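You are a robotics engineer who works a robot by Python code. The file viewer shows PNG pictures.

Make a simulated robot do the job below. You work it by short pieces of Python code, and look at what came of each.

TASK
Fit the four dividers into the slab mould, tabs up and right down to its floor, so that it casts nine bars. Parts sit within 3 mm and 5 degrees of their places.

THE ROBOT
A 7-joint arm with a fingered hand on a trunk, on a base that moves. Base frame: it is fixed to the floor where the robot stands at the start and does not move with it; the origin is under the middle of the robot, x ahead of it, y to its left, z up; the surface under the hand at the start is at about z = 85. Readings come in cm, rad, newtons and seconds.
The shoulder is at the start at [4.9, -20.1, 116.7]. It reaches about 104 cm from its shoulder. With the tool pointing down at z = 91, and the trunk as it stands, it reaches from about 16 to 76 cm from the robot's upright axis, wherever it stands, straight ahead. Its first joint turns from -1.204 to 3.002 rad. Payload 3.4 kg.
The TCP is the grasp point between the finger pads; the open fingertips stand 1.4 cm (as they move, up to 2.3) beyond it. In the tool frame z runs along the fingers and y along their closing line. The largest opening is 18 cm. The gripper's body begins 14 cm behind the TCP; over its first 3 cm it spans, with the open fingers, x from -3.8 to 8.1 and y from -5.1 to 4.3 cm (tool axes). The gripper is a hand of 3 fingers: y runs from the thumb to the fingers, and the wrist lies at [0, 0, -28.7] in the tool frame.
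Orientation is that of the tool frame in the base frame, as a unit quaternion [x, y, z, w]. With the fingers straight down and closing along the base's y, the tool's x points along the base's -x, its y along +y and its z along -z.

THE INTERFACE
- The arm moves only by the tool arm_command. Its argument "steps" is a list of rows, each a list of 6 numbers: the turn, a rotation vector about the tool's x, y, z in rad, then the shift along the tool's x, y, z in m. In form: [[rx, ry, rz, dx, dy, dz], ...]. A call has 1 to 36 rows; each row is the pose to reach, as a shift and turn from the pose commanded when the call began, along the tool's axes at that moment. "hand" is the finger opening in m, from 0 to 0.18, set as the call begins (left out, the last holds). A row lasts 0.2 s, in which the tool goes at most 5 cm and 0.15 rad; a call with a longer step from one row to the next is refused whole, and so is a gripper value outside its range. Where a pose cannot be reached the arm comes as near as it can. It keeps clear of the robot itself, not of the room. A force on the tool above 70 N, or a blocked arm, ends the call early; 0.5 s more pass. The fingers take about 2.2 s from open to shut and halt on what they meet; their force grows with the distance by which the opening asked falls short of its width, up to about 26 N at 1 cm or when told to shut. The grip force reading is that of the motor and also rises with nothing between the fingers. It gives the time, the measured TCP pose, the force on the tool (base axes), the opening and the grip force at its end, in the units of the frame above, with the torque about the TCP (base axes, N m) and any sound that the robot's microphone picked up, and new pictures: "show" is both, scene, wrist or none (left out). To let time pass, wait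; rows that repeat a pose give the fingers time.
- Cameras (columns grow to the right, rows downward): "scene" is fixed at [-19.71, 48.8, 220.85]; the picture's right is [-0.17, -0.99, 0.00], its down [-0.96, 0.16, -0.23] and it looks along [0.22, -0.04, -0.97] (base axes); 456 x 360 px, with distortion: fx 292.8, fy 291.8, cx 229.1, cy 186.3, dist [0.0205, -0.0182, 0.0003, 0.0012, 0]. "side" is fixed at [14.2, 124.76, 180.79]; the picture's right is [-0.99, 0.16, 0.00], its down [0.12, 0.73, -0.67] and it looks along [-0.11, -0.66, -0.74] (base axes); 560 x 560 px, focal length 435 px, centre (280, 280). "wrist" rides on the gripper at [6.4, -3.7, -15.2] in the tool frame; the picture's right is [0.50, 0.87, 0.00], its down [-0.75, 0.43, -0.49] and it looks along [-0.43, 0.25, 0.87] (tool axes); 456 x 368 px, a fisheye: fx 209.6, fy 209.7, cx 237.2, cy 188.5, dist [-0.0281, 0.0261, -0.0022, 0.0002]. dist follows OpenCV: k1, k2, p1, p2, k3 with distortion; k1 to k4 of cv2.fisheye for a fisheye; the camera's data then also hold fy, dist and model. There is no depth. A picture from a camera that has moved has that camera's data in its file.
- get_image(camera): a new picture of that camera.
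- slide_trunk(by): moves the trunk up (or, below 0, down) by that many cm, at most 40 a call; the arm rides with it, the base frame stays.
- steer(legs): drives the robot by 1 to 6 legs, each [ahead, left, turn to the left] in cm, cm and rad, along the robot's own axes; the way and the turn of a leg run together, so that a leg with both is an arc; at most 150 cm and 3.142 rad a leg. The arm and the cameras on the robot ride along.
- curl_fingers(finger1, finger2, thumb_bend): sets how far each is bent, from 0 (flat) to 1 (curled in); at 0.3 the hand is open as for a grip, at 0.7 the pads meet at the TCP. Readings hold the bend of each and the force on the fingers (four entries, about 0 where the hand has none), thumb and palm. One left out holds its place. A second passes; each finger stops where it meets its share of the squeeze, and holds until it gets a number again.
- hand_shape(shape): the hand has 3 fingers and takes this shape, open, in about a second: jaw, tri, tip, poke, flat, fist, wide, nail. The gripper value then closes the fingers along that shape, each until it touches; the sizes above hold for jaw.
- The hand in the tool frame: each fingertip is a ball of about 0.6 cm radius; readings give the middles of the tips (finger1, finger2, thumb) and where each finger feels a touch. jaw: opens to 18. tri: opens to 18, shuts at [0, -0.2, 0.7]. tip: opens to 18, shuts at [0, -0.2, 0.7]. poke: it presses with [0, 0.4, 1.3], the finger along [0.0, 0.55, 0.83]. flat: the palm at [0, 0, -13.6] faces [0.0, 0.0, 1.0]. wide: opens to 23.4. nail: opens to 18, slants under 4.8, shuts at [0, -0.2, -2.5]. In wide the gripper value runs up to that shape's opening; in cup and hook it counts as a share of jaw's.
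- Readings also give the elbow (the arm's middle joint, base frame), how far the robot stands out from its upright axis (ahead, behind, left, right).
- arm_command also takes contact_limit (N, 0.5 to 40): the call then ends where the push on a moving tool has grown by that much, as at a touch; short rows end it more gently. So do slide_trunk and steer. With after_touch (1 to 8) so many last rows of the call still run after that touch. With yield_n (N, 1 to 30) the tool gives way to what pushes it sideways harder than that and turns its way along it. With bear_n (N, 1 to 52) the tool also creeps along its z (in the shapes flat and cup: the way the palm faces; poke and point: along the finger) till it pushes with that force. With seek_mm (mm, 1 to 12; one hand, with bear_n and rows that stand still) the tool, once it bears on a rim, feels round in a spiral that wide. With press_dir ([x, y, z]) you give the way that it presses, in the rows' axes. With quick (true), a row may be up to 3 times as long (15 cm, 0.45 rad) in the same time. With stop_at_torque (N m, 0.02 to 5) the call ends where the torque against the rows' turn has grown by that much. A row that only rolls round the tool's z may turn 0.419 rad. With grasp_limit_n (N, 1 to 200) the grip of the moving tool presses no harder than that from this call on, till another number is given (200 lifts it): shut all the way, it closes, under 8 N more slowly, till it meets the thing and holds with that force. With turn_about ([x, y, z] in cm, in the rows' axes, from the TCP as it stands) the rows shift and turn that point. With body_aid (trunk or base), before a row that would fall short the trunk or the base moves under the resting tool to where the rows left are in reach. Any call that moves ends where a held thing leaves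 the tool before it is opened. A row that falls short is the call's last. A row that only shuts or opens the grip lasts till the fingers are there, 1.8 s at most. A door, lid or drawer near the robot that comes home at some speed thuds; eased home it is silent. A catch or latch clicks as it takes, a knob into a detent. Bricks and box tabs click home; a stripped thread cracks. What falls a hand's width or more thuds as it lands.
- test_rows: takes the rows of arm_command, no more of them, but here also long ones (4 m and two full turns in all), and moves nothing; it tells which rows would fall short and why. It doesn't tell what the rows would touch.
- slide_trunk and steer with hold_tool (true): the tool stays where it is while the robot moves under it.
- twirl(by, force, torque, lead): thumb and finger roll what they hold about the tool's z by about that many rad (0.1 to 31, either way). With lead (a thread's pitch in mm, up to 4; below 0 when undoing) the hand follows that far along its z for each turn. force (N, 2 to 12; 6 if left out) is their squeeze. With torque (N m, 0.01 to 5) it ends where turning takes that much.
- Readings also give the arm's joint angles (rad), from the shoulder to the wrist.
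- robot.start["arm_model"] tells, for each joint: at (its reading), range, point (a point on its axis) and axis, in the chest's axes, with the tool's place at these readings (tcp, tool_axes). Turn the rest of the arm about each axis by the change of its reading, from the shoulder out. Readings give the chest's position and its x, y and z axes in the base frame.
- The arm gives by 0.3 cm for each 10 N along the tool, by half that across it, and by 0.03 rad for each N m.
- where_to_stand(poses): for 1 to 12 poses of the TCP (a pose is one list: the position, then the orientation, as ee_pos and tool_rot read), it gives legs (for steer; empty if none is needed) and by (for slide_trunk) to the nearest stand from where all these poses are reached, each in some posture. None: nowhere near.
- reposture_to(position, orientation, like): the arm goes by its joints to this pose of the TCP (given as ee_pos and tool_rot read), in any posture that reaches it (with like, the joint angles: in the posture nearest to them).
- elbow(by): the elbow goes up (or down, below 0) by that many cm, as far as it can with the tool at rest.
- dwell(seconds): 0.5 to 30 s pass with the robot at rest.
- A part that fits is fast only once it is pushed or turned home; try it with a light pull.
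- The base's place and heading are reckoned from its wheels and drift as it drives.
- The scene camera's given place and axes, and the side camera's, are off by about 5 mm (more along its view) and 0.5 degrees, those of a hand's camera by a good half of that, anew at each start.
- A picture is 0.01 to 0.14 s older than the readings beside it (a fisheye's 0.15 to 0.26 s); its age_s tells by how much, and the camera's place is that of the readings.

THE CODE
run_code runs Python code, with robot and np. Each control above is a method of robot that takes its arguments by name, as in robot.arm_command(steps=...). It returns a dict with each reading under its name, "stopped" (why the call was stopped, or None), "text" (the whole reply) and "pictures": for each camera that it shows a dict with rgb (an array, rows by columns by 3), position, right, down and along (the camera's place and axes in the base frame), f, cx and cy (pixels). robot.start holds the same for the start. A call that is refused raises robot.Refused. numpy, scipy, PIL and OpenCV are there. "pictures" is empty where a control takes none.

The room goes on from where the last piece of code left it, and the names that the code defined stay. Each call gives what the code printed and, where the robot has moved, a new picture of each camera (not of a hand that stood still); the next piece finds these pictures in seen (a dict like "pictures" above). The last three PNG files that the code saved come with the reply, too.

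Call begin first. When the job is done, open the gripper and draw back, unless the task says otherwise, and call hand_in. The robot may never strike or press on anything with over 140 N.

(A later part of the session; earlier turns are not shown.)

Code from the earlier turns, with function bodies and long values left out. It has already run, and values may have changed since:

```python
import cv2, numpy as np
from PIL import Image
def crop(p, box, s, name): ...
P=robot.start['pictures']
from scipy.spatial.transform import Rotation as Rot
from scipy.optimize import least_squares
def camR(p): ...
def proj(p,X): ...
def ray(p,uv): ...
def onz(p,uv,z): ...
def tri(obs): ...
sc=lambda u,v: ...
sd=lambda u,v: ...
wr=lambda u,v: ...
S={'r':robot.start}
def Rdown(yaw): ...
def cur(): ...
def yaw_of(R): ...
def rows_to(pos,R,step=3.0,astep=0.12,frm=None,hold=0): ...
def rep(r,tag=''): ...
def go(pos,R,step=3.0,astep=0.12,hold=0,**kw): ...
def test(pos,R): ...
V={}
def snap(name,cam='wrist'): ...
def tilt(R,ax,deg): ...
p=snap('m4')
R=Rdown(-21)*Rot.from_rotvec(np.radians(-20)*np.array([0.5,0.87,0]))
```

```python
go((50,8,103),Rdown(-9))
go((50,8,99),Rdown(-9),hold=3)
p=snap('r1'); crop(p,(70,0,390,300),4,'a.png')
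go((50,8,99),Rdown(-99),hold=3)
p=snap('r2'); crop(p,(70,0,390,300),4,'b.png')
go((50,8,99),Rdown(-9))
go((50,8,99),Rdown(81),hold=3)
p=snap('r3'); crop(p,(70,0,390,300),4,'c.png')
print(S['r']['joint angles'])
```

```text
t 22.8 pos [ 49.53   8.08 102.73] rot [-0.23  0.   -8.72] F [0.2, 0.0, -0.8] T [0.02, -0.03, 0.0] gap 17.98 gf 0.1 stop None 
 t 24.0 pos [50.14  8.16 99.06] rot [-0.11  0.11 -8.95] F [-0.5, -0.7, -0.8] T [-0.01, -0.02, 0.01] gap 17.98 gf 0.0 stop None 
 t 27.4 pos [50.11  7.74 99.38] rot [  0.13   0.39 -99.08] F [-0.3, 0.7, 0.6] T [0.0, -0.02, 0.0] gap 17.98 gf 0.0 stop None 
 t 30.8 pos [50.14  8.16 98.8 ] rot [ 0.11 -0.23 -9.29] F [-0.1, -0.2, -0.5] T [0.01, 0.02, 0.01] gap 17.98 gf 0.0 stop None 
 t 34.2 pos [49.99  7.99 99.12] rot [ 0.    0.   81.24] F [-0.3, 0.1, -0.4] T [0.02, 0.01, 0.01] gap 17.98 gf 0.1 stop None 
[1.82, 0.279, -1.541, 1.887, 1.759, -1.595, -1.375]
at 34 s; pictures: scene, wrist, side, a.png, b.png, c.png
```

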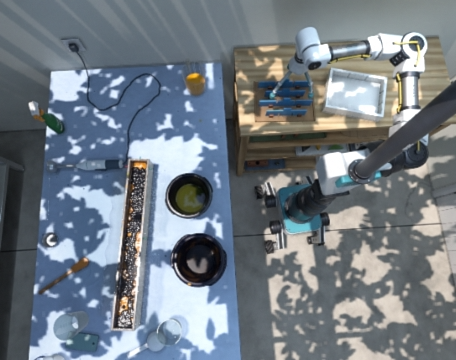

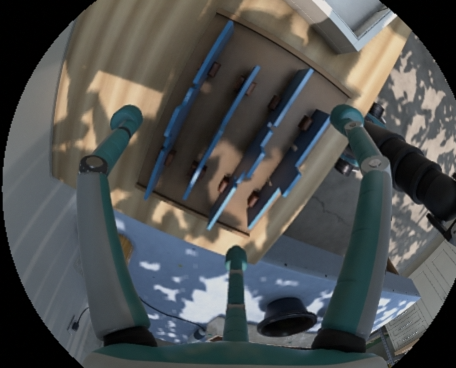

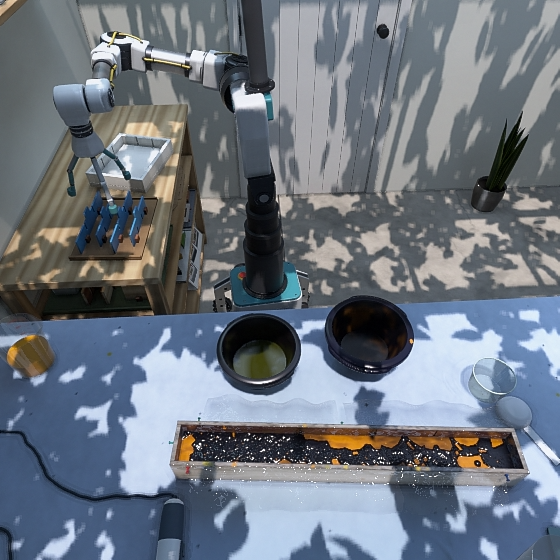

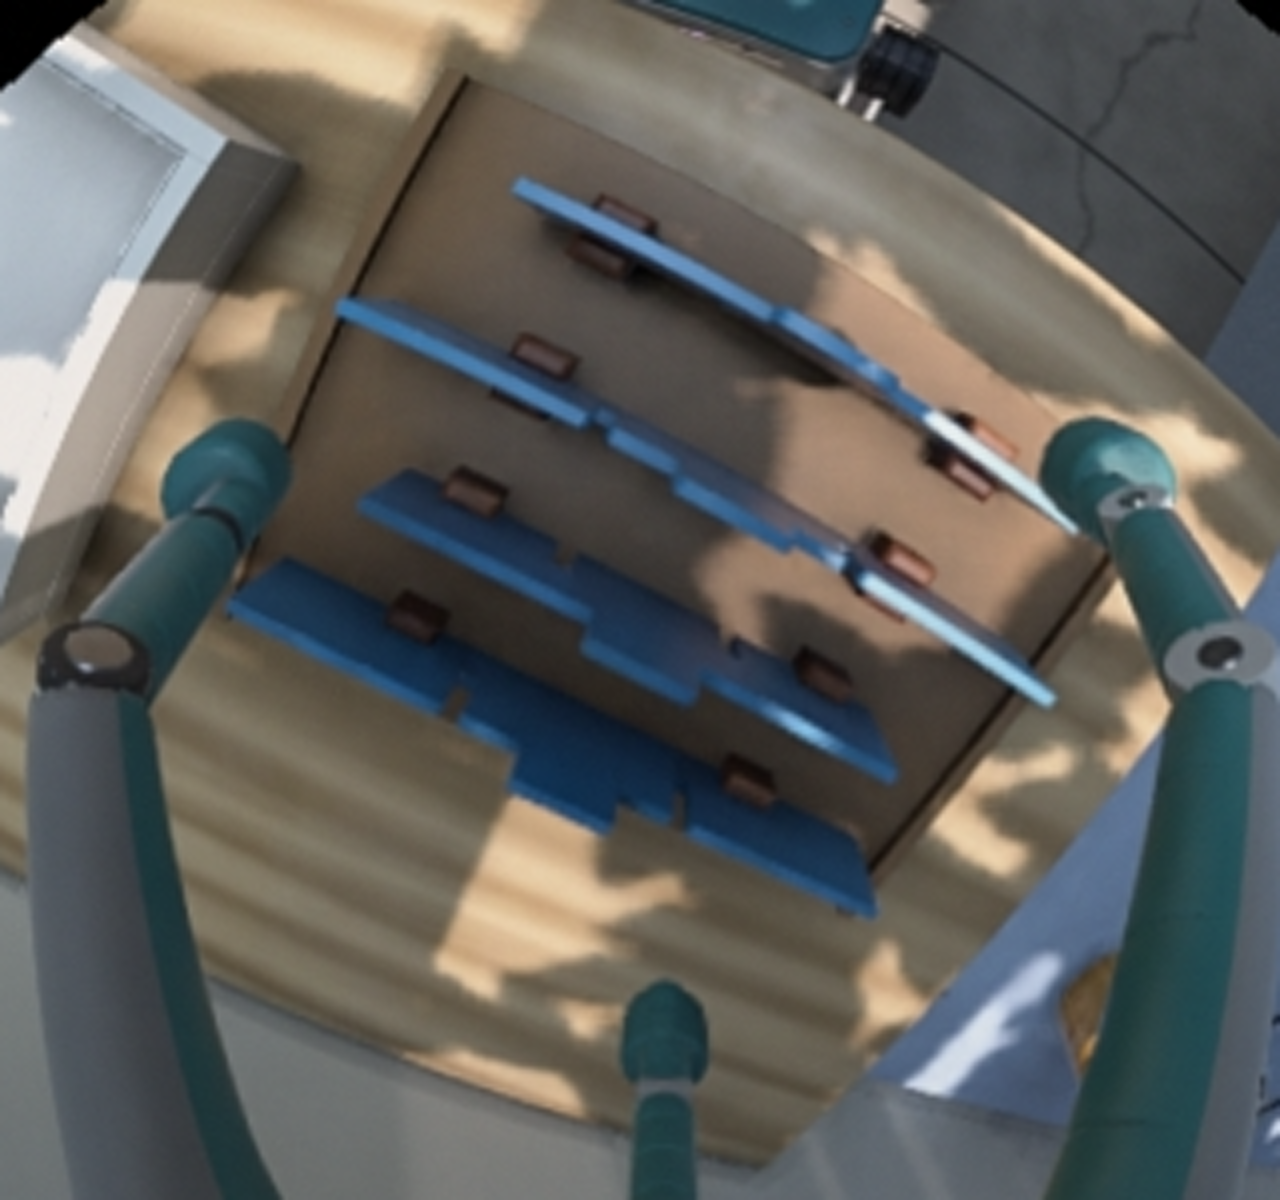

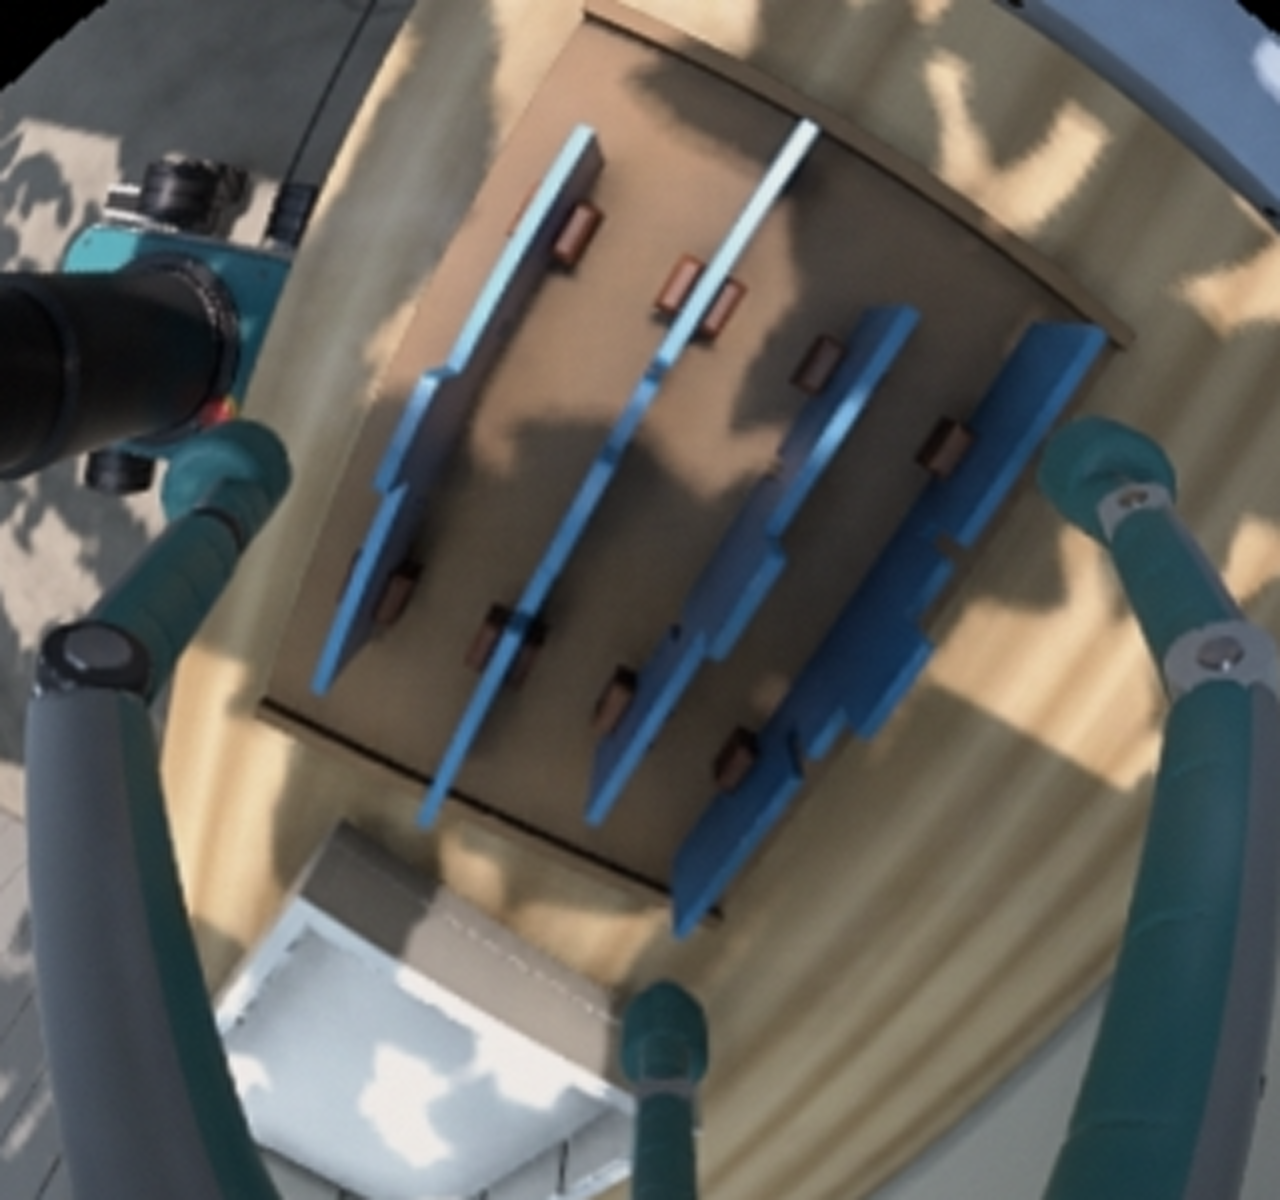

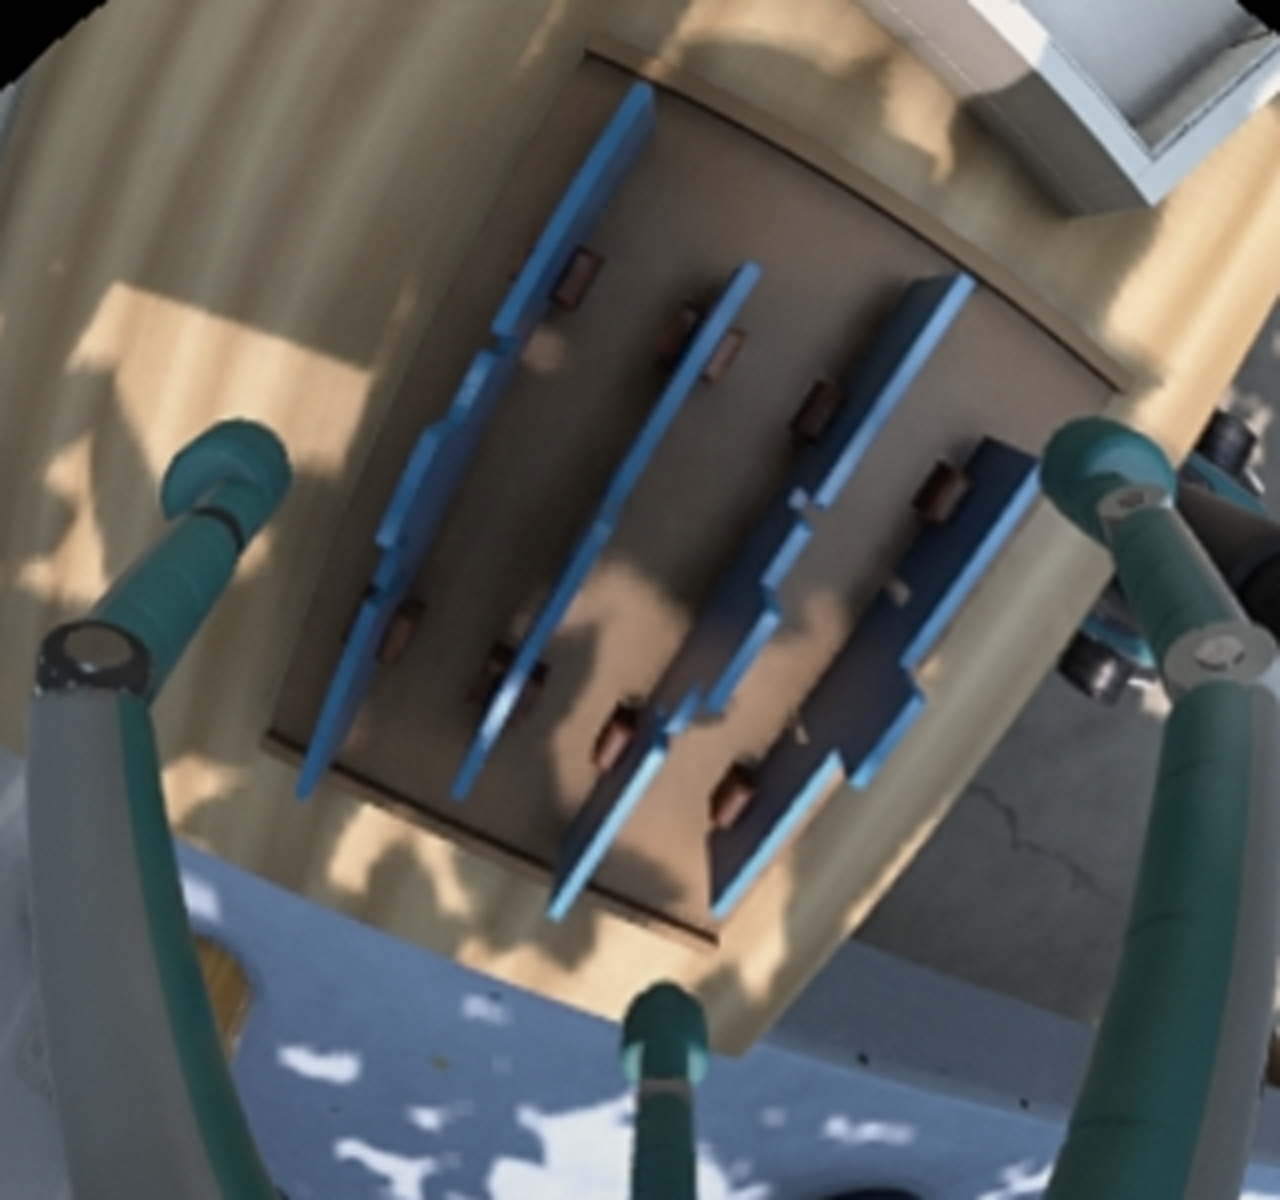

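```python
def unc(s,ox,oy): return lambda u,v:(ox+(u+.5)/s-.5,oy+(v+.5)/s-.5)
CR={'m1':unc(3,0,0),'m2':unc(4,60,0),'m3':unc(4,60,0),'m4':unc(4,80,30),'r1':unc(4,70,0),'r2':unc(4,70,0),'r3':unc(4,70,0)}
# kinds: O outer corner, F floor corner, L liner top corner, GUt/GUb groove in end wall (su wall, sv groove), GVt/GVb groove in long wall (su groove, sv wall)
MO={'m1':[('O',-1,-1,500,42),('O',1,1,828,750),('F',-1,-1,537,110),('F',1,1,812,678),('F',-1,1,385,474),('L',-1,-1,513,84),('L',1,1,820,724),('L',-1,1,354,499),
 ('GVt',-1,-1,720,168),('GVb',-1,-1,714,184),('GVb',-1,1,521,552),('GVt',-1,1,503,586),('GVb',1,1,677,623),('GVt',1,1,675,668),('GUt',-1,-1,434,230),('GUb',-1,-1,468,229),('GUb',1,-1,959,502),('GUt',1,-1,987,532),('GUb',1,1,882,603),('GUt',1,1,898,641)],
'm2':[('O',-1,-1,1254,375),('O',1,1,237,765),('O',1,-1,768,1007),('F',-1,1,637,42),('F',-1,-1,1138,368),('F',1,1,321,703),('F',1,-1,752,902),('L',-1,-1,1200,380),('L',1,1,280,747),('L',1,-1,757,970),
 ('GUt',-1,1,842,96),('GUb',-1,1,825,130),('GUt',-1,-1,1050,241),('GUb',-1,-1,1012,251),('GVt',-1,1,462,259),('GVb',-1,1,490,268),('GVt',1,1,340,538),('GVb',1,1,385,512),('GUb',1,1,457,782),('GUt',1,1,434,835),('GUb',1,-1,611,852),('GUt',1,-1,603,912),('GVb',-1,-1,1019,568),('GVt',-1,-1,1055,601),('GVb',1,-1,873,761),('GVt',1,-1,891,818)],
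'm3':[('O',1,-1,628,4),('O',1,1,1253,437),('O',-1,-1,262,810),('O',-1,1,777,1040),('F',1,-1,654,102),('F',-1,-1,349,748),('F',-1,1,760,940),('L',1,-1,645,65),('L',-1,-1,303,793),('L',-1,1,765,1005),
 ('GUt',1,-1,858,168),('GUb',1,-1,838,186),('GUt',1,1,1060,311),('GUb',1,1,1020,313),('GVt',1,-1,480,327),('GVb',1,-1,513,324),('GVt',-1,-1,363,595),('GVb',-1,-1,402,565),('GUb',-1,-1,474,822),('GUt',-1,-1,455,878),('GUb',-1,1,624,890),('GUt',-1,1,620,951),('GVb',1,1,1020,622),('GVt',1,1,1058,657),('GVb',-1,1,877,805),('GVt',-1,1,896,860)],
'm4':[('O',-1,-1,424,125),('O',1,-1,1047,463),('O',-1,1,149,594),('O',1,1,774,961),('F',-1,-1,447,213),('F',1,-1,970,483),('F',-1,1,230,578),('F',1,1,752,890),
 ('GVt',-1,-1,617,237),('GVb',-1,-1,615,282),('GVt',1,-1,822,348),('GVb',1,-1,802,378),('GUt',-1,-1,343,285),('GUb',-1,-1,372,310),('GUt',-1,1,257,436),('GUb',-1,1,288,449),('GUt',1,-1,942,614),('GUt',1,1,856,772)]}
# divider top corners (mid thickness): index 1 far .. 4 near, end +1 = +y
DO={'r1':[(4,-1,517,186),(4,1,1074,530),(3,-1,341,309),(3,1,1052,700),(2,-1,360,507),(2,1,895,776),(1,-1,230,607),(1,1,876,912)],
'r2':[(4,1,585,128),(4,-1,319,692),(3,1,810,123),(3,-1,425,826),(2,1,912,312),(2,-1,593,825),(1,1,1098,331),(1,-1,680,937)],
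'r3':[(1,-1,643,86),(1,1,303,798),(2,-1,751,266),(2,1,458,798),(3,-1,966,279),(3,1,555,920),(4,-1,1040,464),(4,1,719,915)]}
def corr(p,he):
    # he: rotation (camera axes) 3, shift (camera axes) 3
    q=dict(p); R=camR(p); q['position']=np.array(p['position'])+R.T@he[3:6]
    R2=Rot.from_rotvec(he[:3]).as_matrix().T@R
    q['right'],q['down'],q['along']=R2; return q
def mpt(M,u,v,z):
    th=np.radians(M['th']); U=np.array([-np.sin(th),np.cos(th)]); W=np.array([np.cos(th),np.sin(th)])
    return np.r_[np.array([M['cx'],M['cy']])+u*U+v*W,z]
def mfeat(M,k,su,sv):
    if k=='O': return mpt(M,su*M['A'],sv*M['B'],M['zr'])
    if k=='F': return mpt(M,su*M['a'],sv*M['b'],M['zf'])
    if k=='L': return mpt(M,su*M['a'],sv*M['b'],M['zl'])
    if k=='GUt': return mpt(M,su*(M['a']+M['d']),sv*M['gv'],M['zl'])
    if k=='GUb': return mpt(M,su*M['a'],sv*M['gv'],M['zf'])
    if k=='GVt': return mpt(M,su*M['gu'],sv*(M['b']+M['d']),M['zl'])
    if k=='GVb': return mpt(M,su*M['gu'],sv*M['b'],M['zf'])
M0=dict(cx=46,cy=-25.2,th=-21,A=13.6,B=10.8,zr=91.5,a=12.4,b=9.5,zf=86,zl=91,gu=4.2,gv=3.2,d=0.1)
mk=list(M0)
D0={(1,1):[59.7,20.2,91],(1,-1):[55.6,-5.2,91],(2,1):[54,18,91],(2,-1):[51,-2,91],(3,1):[49.3,21.7,91],(3,-1):[45.5,-3.9,91],(4,1):[43.7,19.4,91],(4,-1):[41,-.4,91]}
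dk=list(D0)
def res(x):
    he=x[:6]; M=dict(zip(mk,x[6:6+len(mk)])); D=dict(zip(dk,x[6+len(mk):].reshape(-1,3))); out=[]
    for n,L in MO.items():
        q=corr(V[n],he); X=[mfeat(M,*o[:3]) for o in L]; uv=np.array([CR[n](*o[3:]) for o in L]); out.append((proj(q,X)-uv).ravel())
    for n,L in DO.items():
        q=corr(V[n],he); X=[D[o[:2]] for o in L]; uv=np.array([CR[n](*o[2:]) for o in L]); out.append((proj(q,X)-uv).ravel())
    out.append(he[:3]/0.006*0.5); out.append(he[3:]/0.3*0.5)
    return np.concatenate(out)
x0=np.r_[np.zeros(6),list(M0.values()),np.array(list(D0.values()),float).ravel()]
s=least_squares(res,x0,loss='soft_l1',f_scale=0.7)
he=s.x[:6]; M=dict(zip(mk,s.x[6:6+len(mk)])); D=dict(zip(dk,s.x[6+len(mk):].reshape(-1,3)))
print('rms',np.sqrt(np.mean(s.fun**2)),np.abs(s.fun).max(),'he',he*[57.3,57.3,57.3,1,1,1]); print({k:round(v,3) for k,v in M.items()})
for i in (1,2,3,4):
    a,b=D[(i,1)],D[(i,-1)]; d=a-b
    print(i,a,b,'mid',(a+b)/2,'len',np.linalg.norm(d),'ang',np.degrees(np.arctan2(-d[0],d[1])))
i=0
for n,L in list(MO.items())+list(DO.items()):
    r=s.fun[i:i+2*len(L)].reshape(-1,2); i+=2*len(L); print(n,r.mean(0),r.std(0))
```

```text
rms 0.8691454048566037 3.7480612963917324 he [-0.154  0.497 -1.085  0.007  0.096  0.086]
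{'cx': np.float64(46.534), 'cy': np.float64(-25.717), 'th': np.float64(-19.533), 'A': np.float64(13.824), 'B': np.float64(10.702), 'zr': np.float64(91.009), 'a': np.float64(12.429), 'b': np.float64(9.318), 'zf': np.float64(87.712), 'zl': np.float64(90.913), 'gu': np.float64(4.298), 'gv': np.float64(3.255), 'd': np.float64(0.256)}
1 [58.782 20.051 91.315] [55.866 -4.623 91.268] mid [57.324  7.714 91.292] len 24.84575661095728 ang -6.740086663184888
2 [53.439 17.626 91.475] [51.228 -0.944 91.472] mid [52.334  8.341 91.474] len 18.700414106501164 ang -6.790922293246849
3 [48.816 21.324 91.448] [45.85  -3.322 91.379] mid [47.333  9.001 91.413] len 24.823734608680134 ang -6.862680173439808
4 [43.508 18.84  91.488] [41.188  0.285 91.321] mid [42.348  9.563 91.405] len 18.700604279358682 ang -7.125847206772052
m1 [-0.305 -0.138] [0.905 1.264]
m2 [-0.121  0.169] [0.973 0.8  ]
m3 [-0.121  0.092] [0.964 0.819]
m4 [ 0.183 -0.16 ] [0.525 1.016]
r1 [-0.173  0.5  ] [0.424 0.378]
r2 [ 0.231 -0.347] [0.181 0.257]
r3 [ 0.751 -0.169] [0.409 0.311]
at 34 s; pictures: none, as the robot has not moved
```

```python
names=list(MO)+list(DO)
def corr2(p,he,pv):
    q=corr(p,he); c=p['ee'][0]; dR=Rot.from_rotvec(pv[:3]).as_matrix()
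    q['position']=c+dR@(q['position']-c)+pv[3:]
    for k in ('right','down','along'): q[k]=dR@q[k]
    return q
def res(x,split=False):
    he=x[:6]; M=dict(zip(mk,x[6:6+len(mk)])); j=6+len(mk); D=dict(zip(dk,x[j:j+24].reshape(-1,3))); PV=dict(zip(names,x[j+24:].reshape(-1,6))); out=[]
    for n,L in MO.items():
        q=corr2(V[n],he,PV[n]); X=[mfeat(M,*o[:3]) for o in L]; uv=np.array([CR[n](*o[3:]) for o in L]); out.append((proj(q,X)-uv).ravel())
    for n,L in DO.items():
        q=corr2(V[n],he,PV[n]); X=[D[o[:2]] for o in L]; uv=np.array([CR[n](*o[2:]) for o in L]); out.append((proj(q,X)-uv).ravel())
    if split: return out,he,M,D,PV
    out.append(he[:3]/0.006*0.5); out.append(he[3:]/0.3*0.5)
    for n in names: out.append(PV[n][:3]/0.003*0.5); out.append(PV[n][3:]/0.1*0.5)
    return np.concatenate(out)
x0=np.r_[s.x[:6+len(mk)+24],np.zeros(6*len(names))]
s=least_squares(res,x0,loss='soft_l1',f_scale=1.0)
out,he,M,D,PV=res(s.x,True)
print('he',he*[57.3,57.3,57.3,1,1,1]); print({k:float(round(v,3)) for k,v in M.items()})
for i in (1,2,3,4):
    a,b=D[(i,1)],D[(i,-1)]; d=a-b
    print(i,a,b,'mid',(a+b)/2,'len',np.linalg.norm(d),'ang',np.degrees(np.arctan2(-d[0],d[1])))
for n,o in zip(names,out): print(n,o.std(),PV[n]*[57.3,57.3,57.3,1,1,1])
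for n,o in zip(names,out):
    if n in MO:
        print(n,[(l[:3],tuple(np.round(r,1).tolist())) for l,r in zip(MO[n],o.reshape(-1,2)) if np.abs(r).max()>1])
def overlay(q,segs,box,s,name,col=(255,0,0)):
    x0,y0,x1,y1=box
    c=cv2.resize(q['rgb'][y0:y1,x0:x1],None,fx=s,fy=s,interpolation=cv2.INTER_CUBIC)
    for a,b in segs:
        X=np.linspace(a,b,25); uv=(proj(q,X)-[x0,y0]+.5)*s-.5
        cv2.polylines(c,[np.round(uv*16).astype(np.int32)],False,col,1,cv2.LINE_AA,4)
    if name: Image.fromarray(c).save(name)
    return c
def msegs(M):
    L=[]; cs=[(1,1),(1,-1),(-1,-1),(-1,1)]
    for k in 'OFL':
        for i in range(4): L.append((mfeat(M,k,*cs[i]),mfeat(M,k,*cs[(i+1)%4])))
    for c in cs:
        L.append((mfeat(M,'GUt',*c),mfeat(M,'GUb',*c))); L.append((mfeat(M,'GVt',*c),mfeat(M,'GVb',*c)))
    return L
overlay(corr2(V['m3'],he,PV['m3']),msegs(M),(110,0,390,270),5,'a.png');
q=dict(P['side']); overlay(q,msegs(M),(70,120,190,200),9,'b.png');
```

```text
he [-0.224 -0.057 -0.18   0.182  0.086 -0.001]
{'cx': 46.523, 'cy': -25.732, 'th': -20.563, 'A': 13.787, 'B': 10.657, 'zr': 91.141, 'a': 12.435, 'b': 9.311, 'zf': 87.81, 'zl': 91.005, 'gu': 4.302, 'gv': 3.259, 'd': 0.26}
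1 [59.051 19.959 91.303] [55.622 -4.743 91.345] mid [57.336  7.608 91.324] len 24.939188690843135 ang -7.90209842159984
2 [53.643 17.632 91.426] [51.077 -0.99  91.491] mid [52.36   8.321 91.459] len 18.797768898445735 ang -7.845863558692889
3 [49.059 21.405 91.479] [45.629 -3.277 91.395] mid [47.344  9.064 91.437] len 24.91950682694288 ang -7.911838277223529
4 [43.709 19.015 91.504] [41.024  0.417 91.233] mid [42.367  9.716 91.369] len 18.79209834618948 ang -8.217618334892745
m1 0.8015975993680151 [-0.148  0.065  0.079 -0.043 -0.026  0.243]
m2 0.8742117828376896 [ 0.198 -0.031  0.039  0.04  -0.002 -0.02 ]
m3 0.8141468547654601 [-0.14   0.117 -0.025  0.01  -0.046 -0.127]
m4 0.786653613416288 [ 0.031  0.091 -0.106 -0.007  0.078 -0.028]
r1 0.2304749961632875 [ 0.037  0.003 -0.056  0.052 -0.027  0.135]
r2 0.16464469808240248 [ 0.041 -0.053  0.046 -0.01   0.04  -0.06 ]
r3 0.27627566307901674 [-0.081  0.051  0.011 -0.04  -0.012 -0.056]
m1 [(('F', -1, -1), (-0.0, -2.8)), (('F', 1, 1), (0.2, 1.7)), (('F', -1, 1), (-1.3, 0.7)), (('L', -1, 1), (-1.4, 1.4)), (('GVb', -1, 1), (0.9, -1.4)), (('GUb', -1, -1), (1.2, 0.5))]
m2 [(('F', -1, -1), (3.0, 0.3)), (('F', 1, 1), (-1.3, 1.1)), (('F', 1, -1), (-0.0, 3.0)), (('GUb', -1, 1), (-1.1, 0.4)), (('GUb', -1, -1), (-1.5, 0.3)), (('GVb', -1, 1), (2.6, -0.2)), (('GUb', 1, -1), (1.1, 0.2))]
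m3 [(('F', 1, -1), (-0.2, -1.5)), (('F', -1, -1), (-3.3, 0.9)), (('F', -1, 1), (-0.0, 1.9)), (('L', -1, -1), (0.0, 1.0)), (('GUb', 1, -1), (-0.6, 1.8)), (('GUb', 1, 1), (-1.2, 0.3)), (('GVb', 1, -1), (1.3, 0.6)), (('GVb', -1, -1), (1.0, -0.0)), (('GUb', -1, 1), (1.2, 0.3)), (('GVb', 1, 1), (-0.3, -1.0))]
m4 [(('F', -1, -1), (0.5, -3.2)), (('F', -1, 1), (-1.1, 0.8)), (('F', 1, 1), (-0.4, -1.1)), (('GVb', -1, -1), (0.1, -1.2)), (('GUb', -1, -1), (0.0, 1.5)), (('GUb', -1, 1), (1.0, 0.8))]
at 34 s; pictures: a.png, b.png
```

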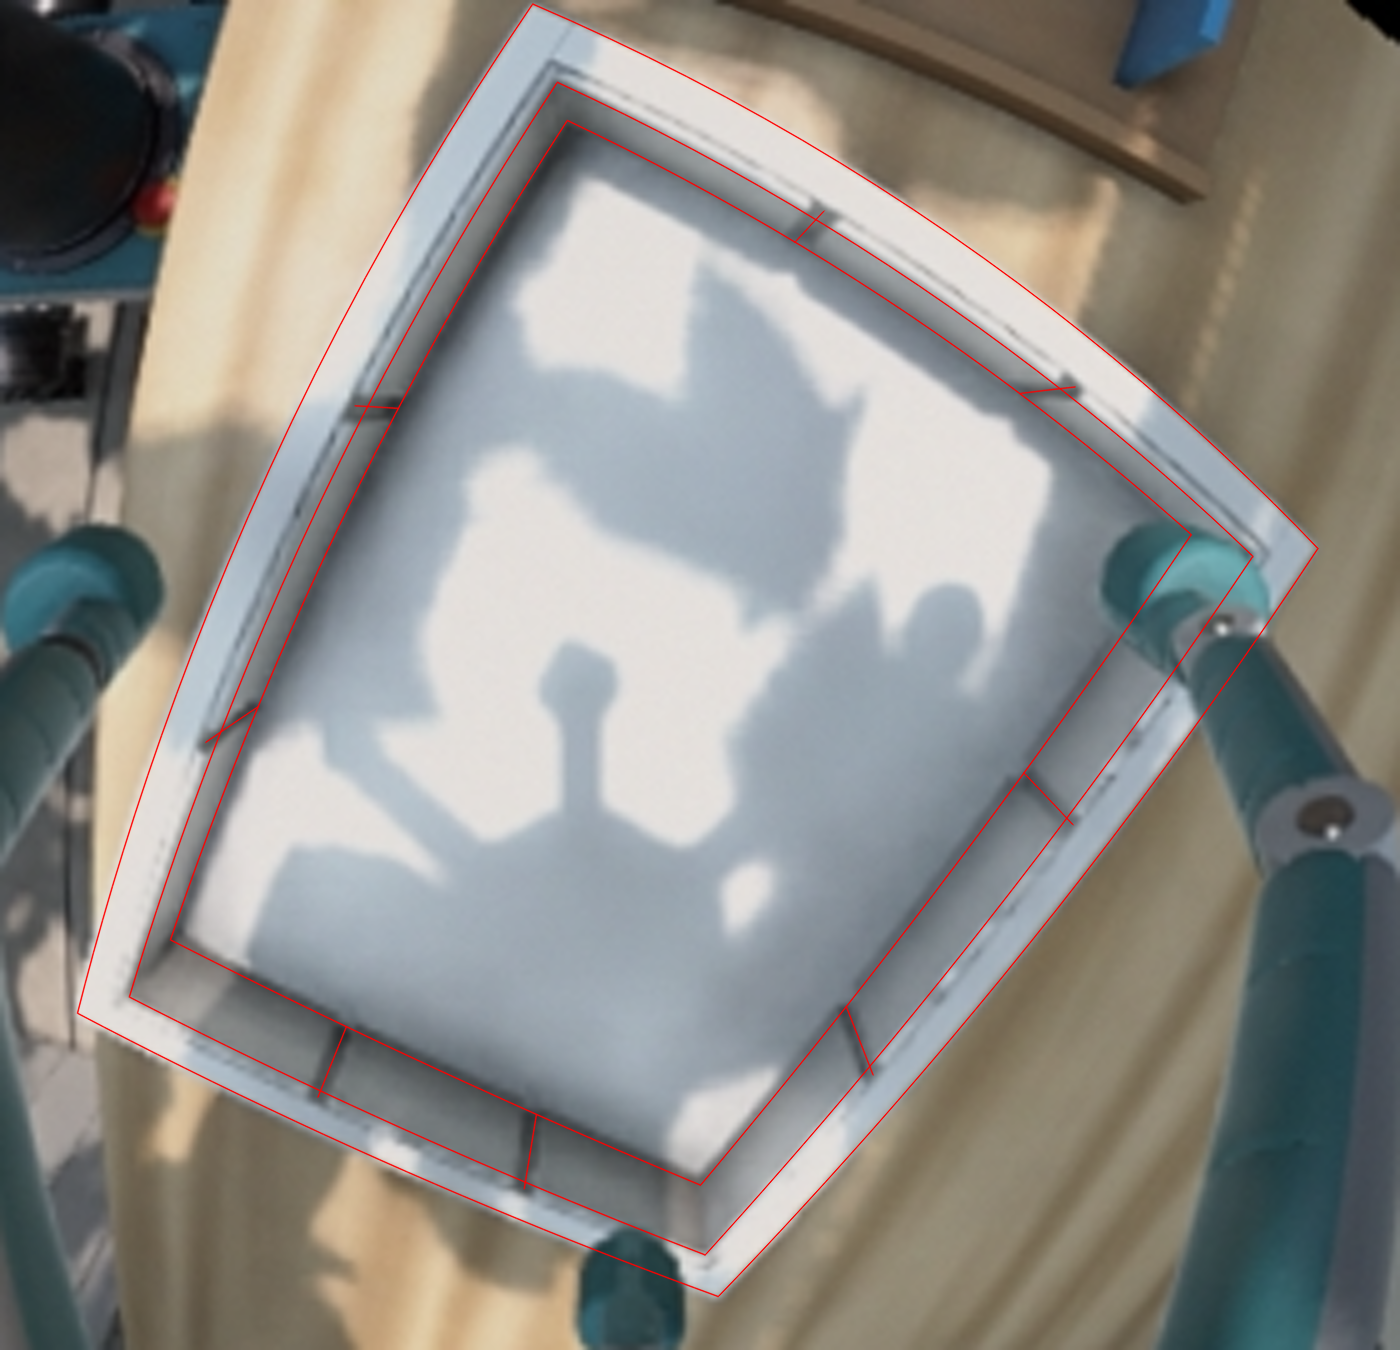

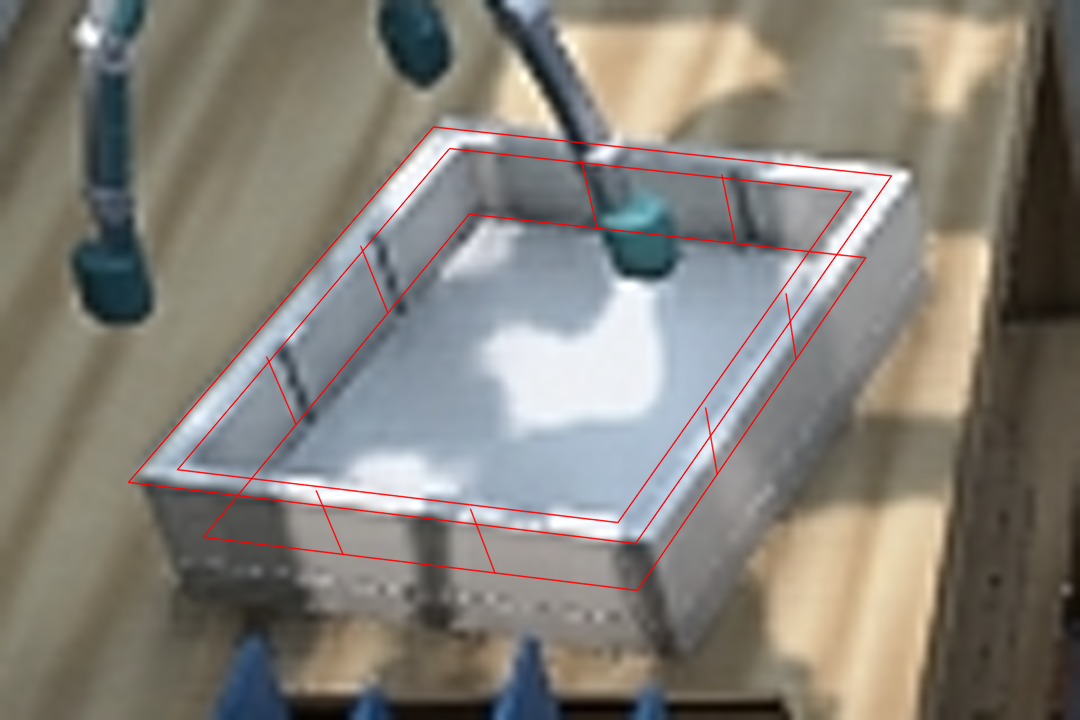

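```python
def rect(q,O,A,B,ra,rb,res):
    a=np.arange(ra[0],ra[1],res); b=np.arange(rb[0],rb[1],res)
    aa,bb=np.meshgrid(a,b); X=np.array(O)+aa.reshape(-1,1)*np.array(A)+bb.reshape(-1,1)*np.array(B)
    uv=proj(q,X).astype(np.float32).reshape(len(b),len(a),2)
    return cv2.remap(q['rgb'],uv[...,0],uv[...,1],cv2.INTER_CUBIC)
def mUW(M):
    th=np.radians(M['th']); return np.array([-np.sin(th),np.cos(th),0]),np.array([np.cos(th),np.sin(th),0])
U,W=mUW(M); Z=np.array([0,0,1.])
Q={n:corr2(V[n],he,PV[n]) for n in names}
rowsI=[]
for n in ['m1','m2','m3','m4']:
    row=[]
    for (u,v,A,B) in [(12.5,3.26,W,-U),(12.5,-3.26,W,-U),(-12.5,3.26,W,U),(-12.5,-3.26,W,U),(4.3,9.4,U,-W),(-4.3,9.4,U,-W),(4.3,-9.4,U,W),(-4.3,-9.4,U,W)]:
        im=rect(Q[n],mpt(M,u,v,M['zr']),A,B,(-1.5,1.5),(-2,2.5),0.016)
        for t in (-1,0,1):
            x=int((t+1.5)/0.016); im[:6,x]=(255,0,0); im[int((t+2)/0.016),:6]=(255,0,0)
        im[:,-1]=0; row.append(im)
    rowsI.append(np.hstack(row))
Image.fromarray(np.vstack(rowsI)).save('a.png')
```

```text
at 34 s; pictures: a.png
```

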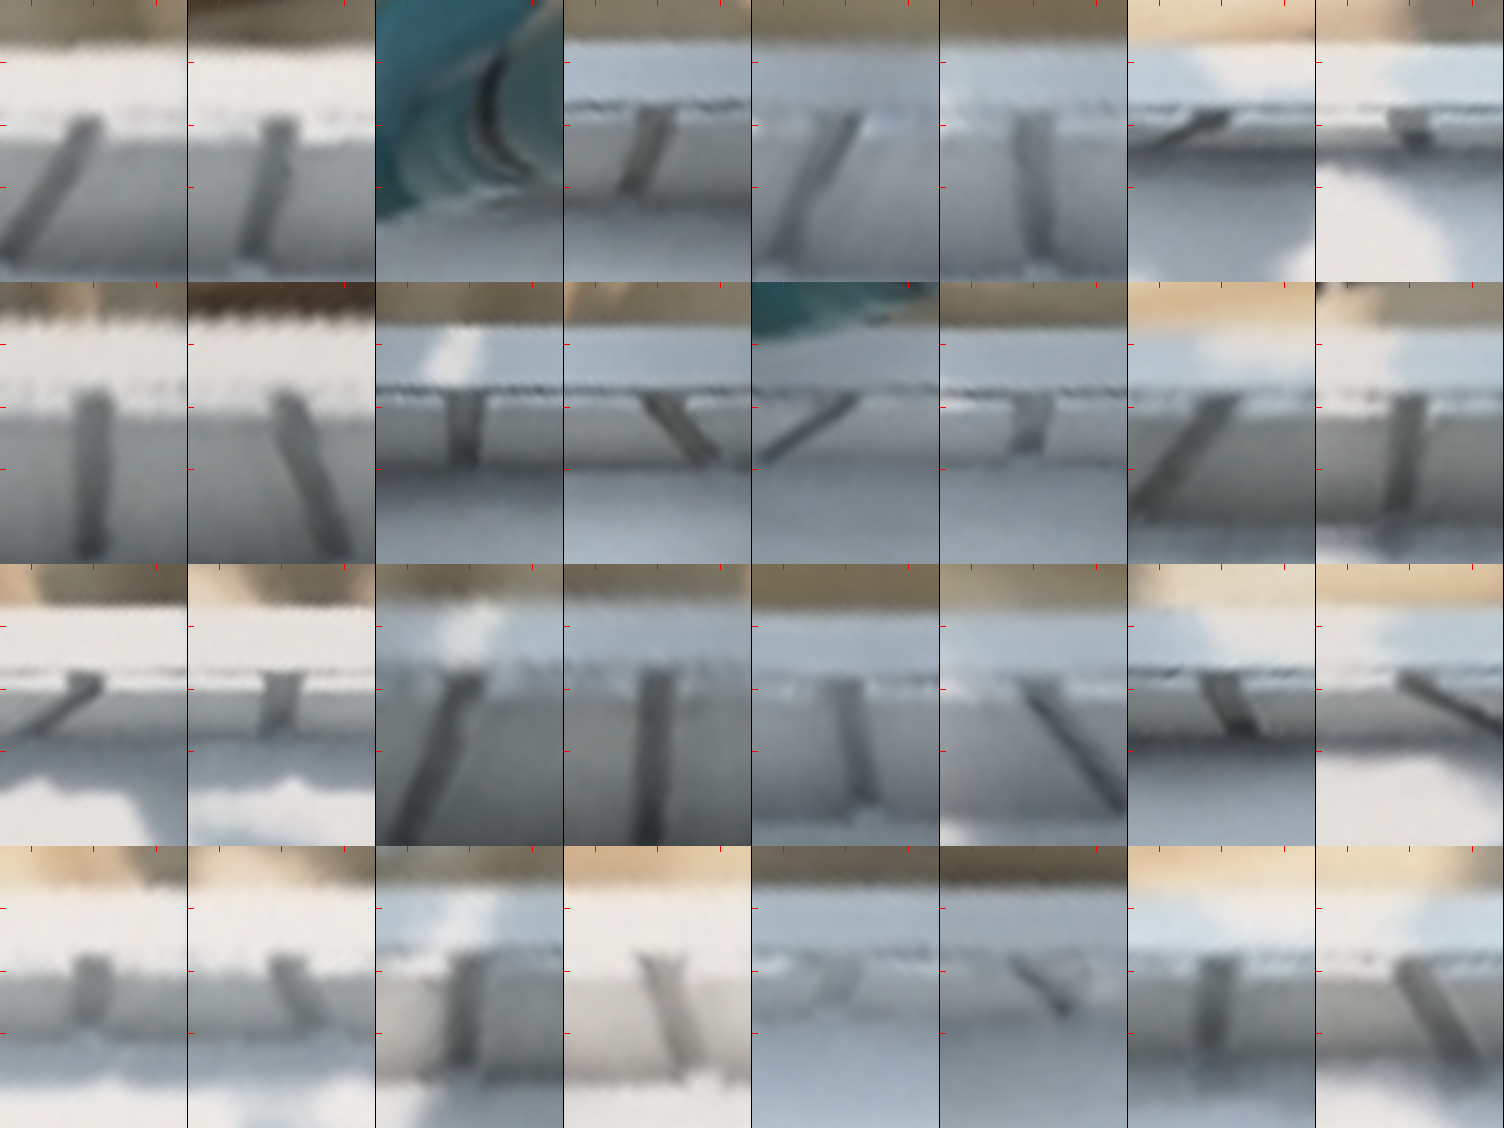

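```python
def ticks(im,ra,rb,res,st=1):
    im=im.copy()
    for t in np.arange(np.ceil(ra[0]),ra[1],st):
        x=int(round((t-ra[0])/res)); im[:(14 if abs(t)%5==0 else 6),min(x,im.shape[1]-1)]=(255,0,0)
    for t in np.arange(np.ceil(rb[0]),rb[1],st):
        y=int(round((t-rb[0])/res)); im[min(y,im.shape[0]-1),:(14 if abs(t)%5==0 else 6)]=(255,0,0)
    return im
ims=[]
for n,i,side in [('r1',1,-1),('r2',1,-1),('r1',2,-1),('r3',4,1),('r3',3,1)]:
    a,b=D[(i,1)],D[(i,-1)]; m=(a+b)/2; m[2]=91.4; A=(a-b); A[2]=0; A/=np.linalg.norm(A); N=np.array([A[1],-A[0],0])
    ims.append(ticks(rect(Q[n],m+0.2*side*N,A,-Z,(-14,14),(-3,5),0.02),(-14,14),(-3,5),0.02))
Image.fromarray(np.vstack(ims[:3])).save('a.png'); Image.fromarray(np.vstack(ims[3:])).save('b.png')
ims=[]
for n,i in [('r1',4),('r2',3),('r3',2),('r3',1)]:
    a,b=D[(i,1)],D[(i,-1)]; m=(a+b)/2; m[2]=91.4; A=(a-b); A[2]=0; A/=np.linalg.norm(A); N=np.array([A[1],-A[0],0])
    ims.append(ticks(rect(Q[n],m,A,N,(-14,14),(-2,2),0.02),(-14,14),(-2,2),0.02))
Image.fromarray(np.vstack(ims)).save('c.png')
```

```text
at 34 s; pictures: a.png, b.png, c.png
```

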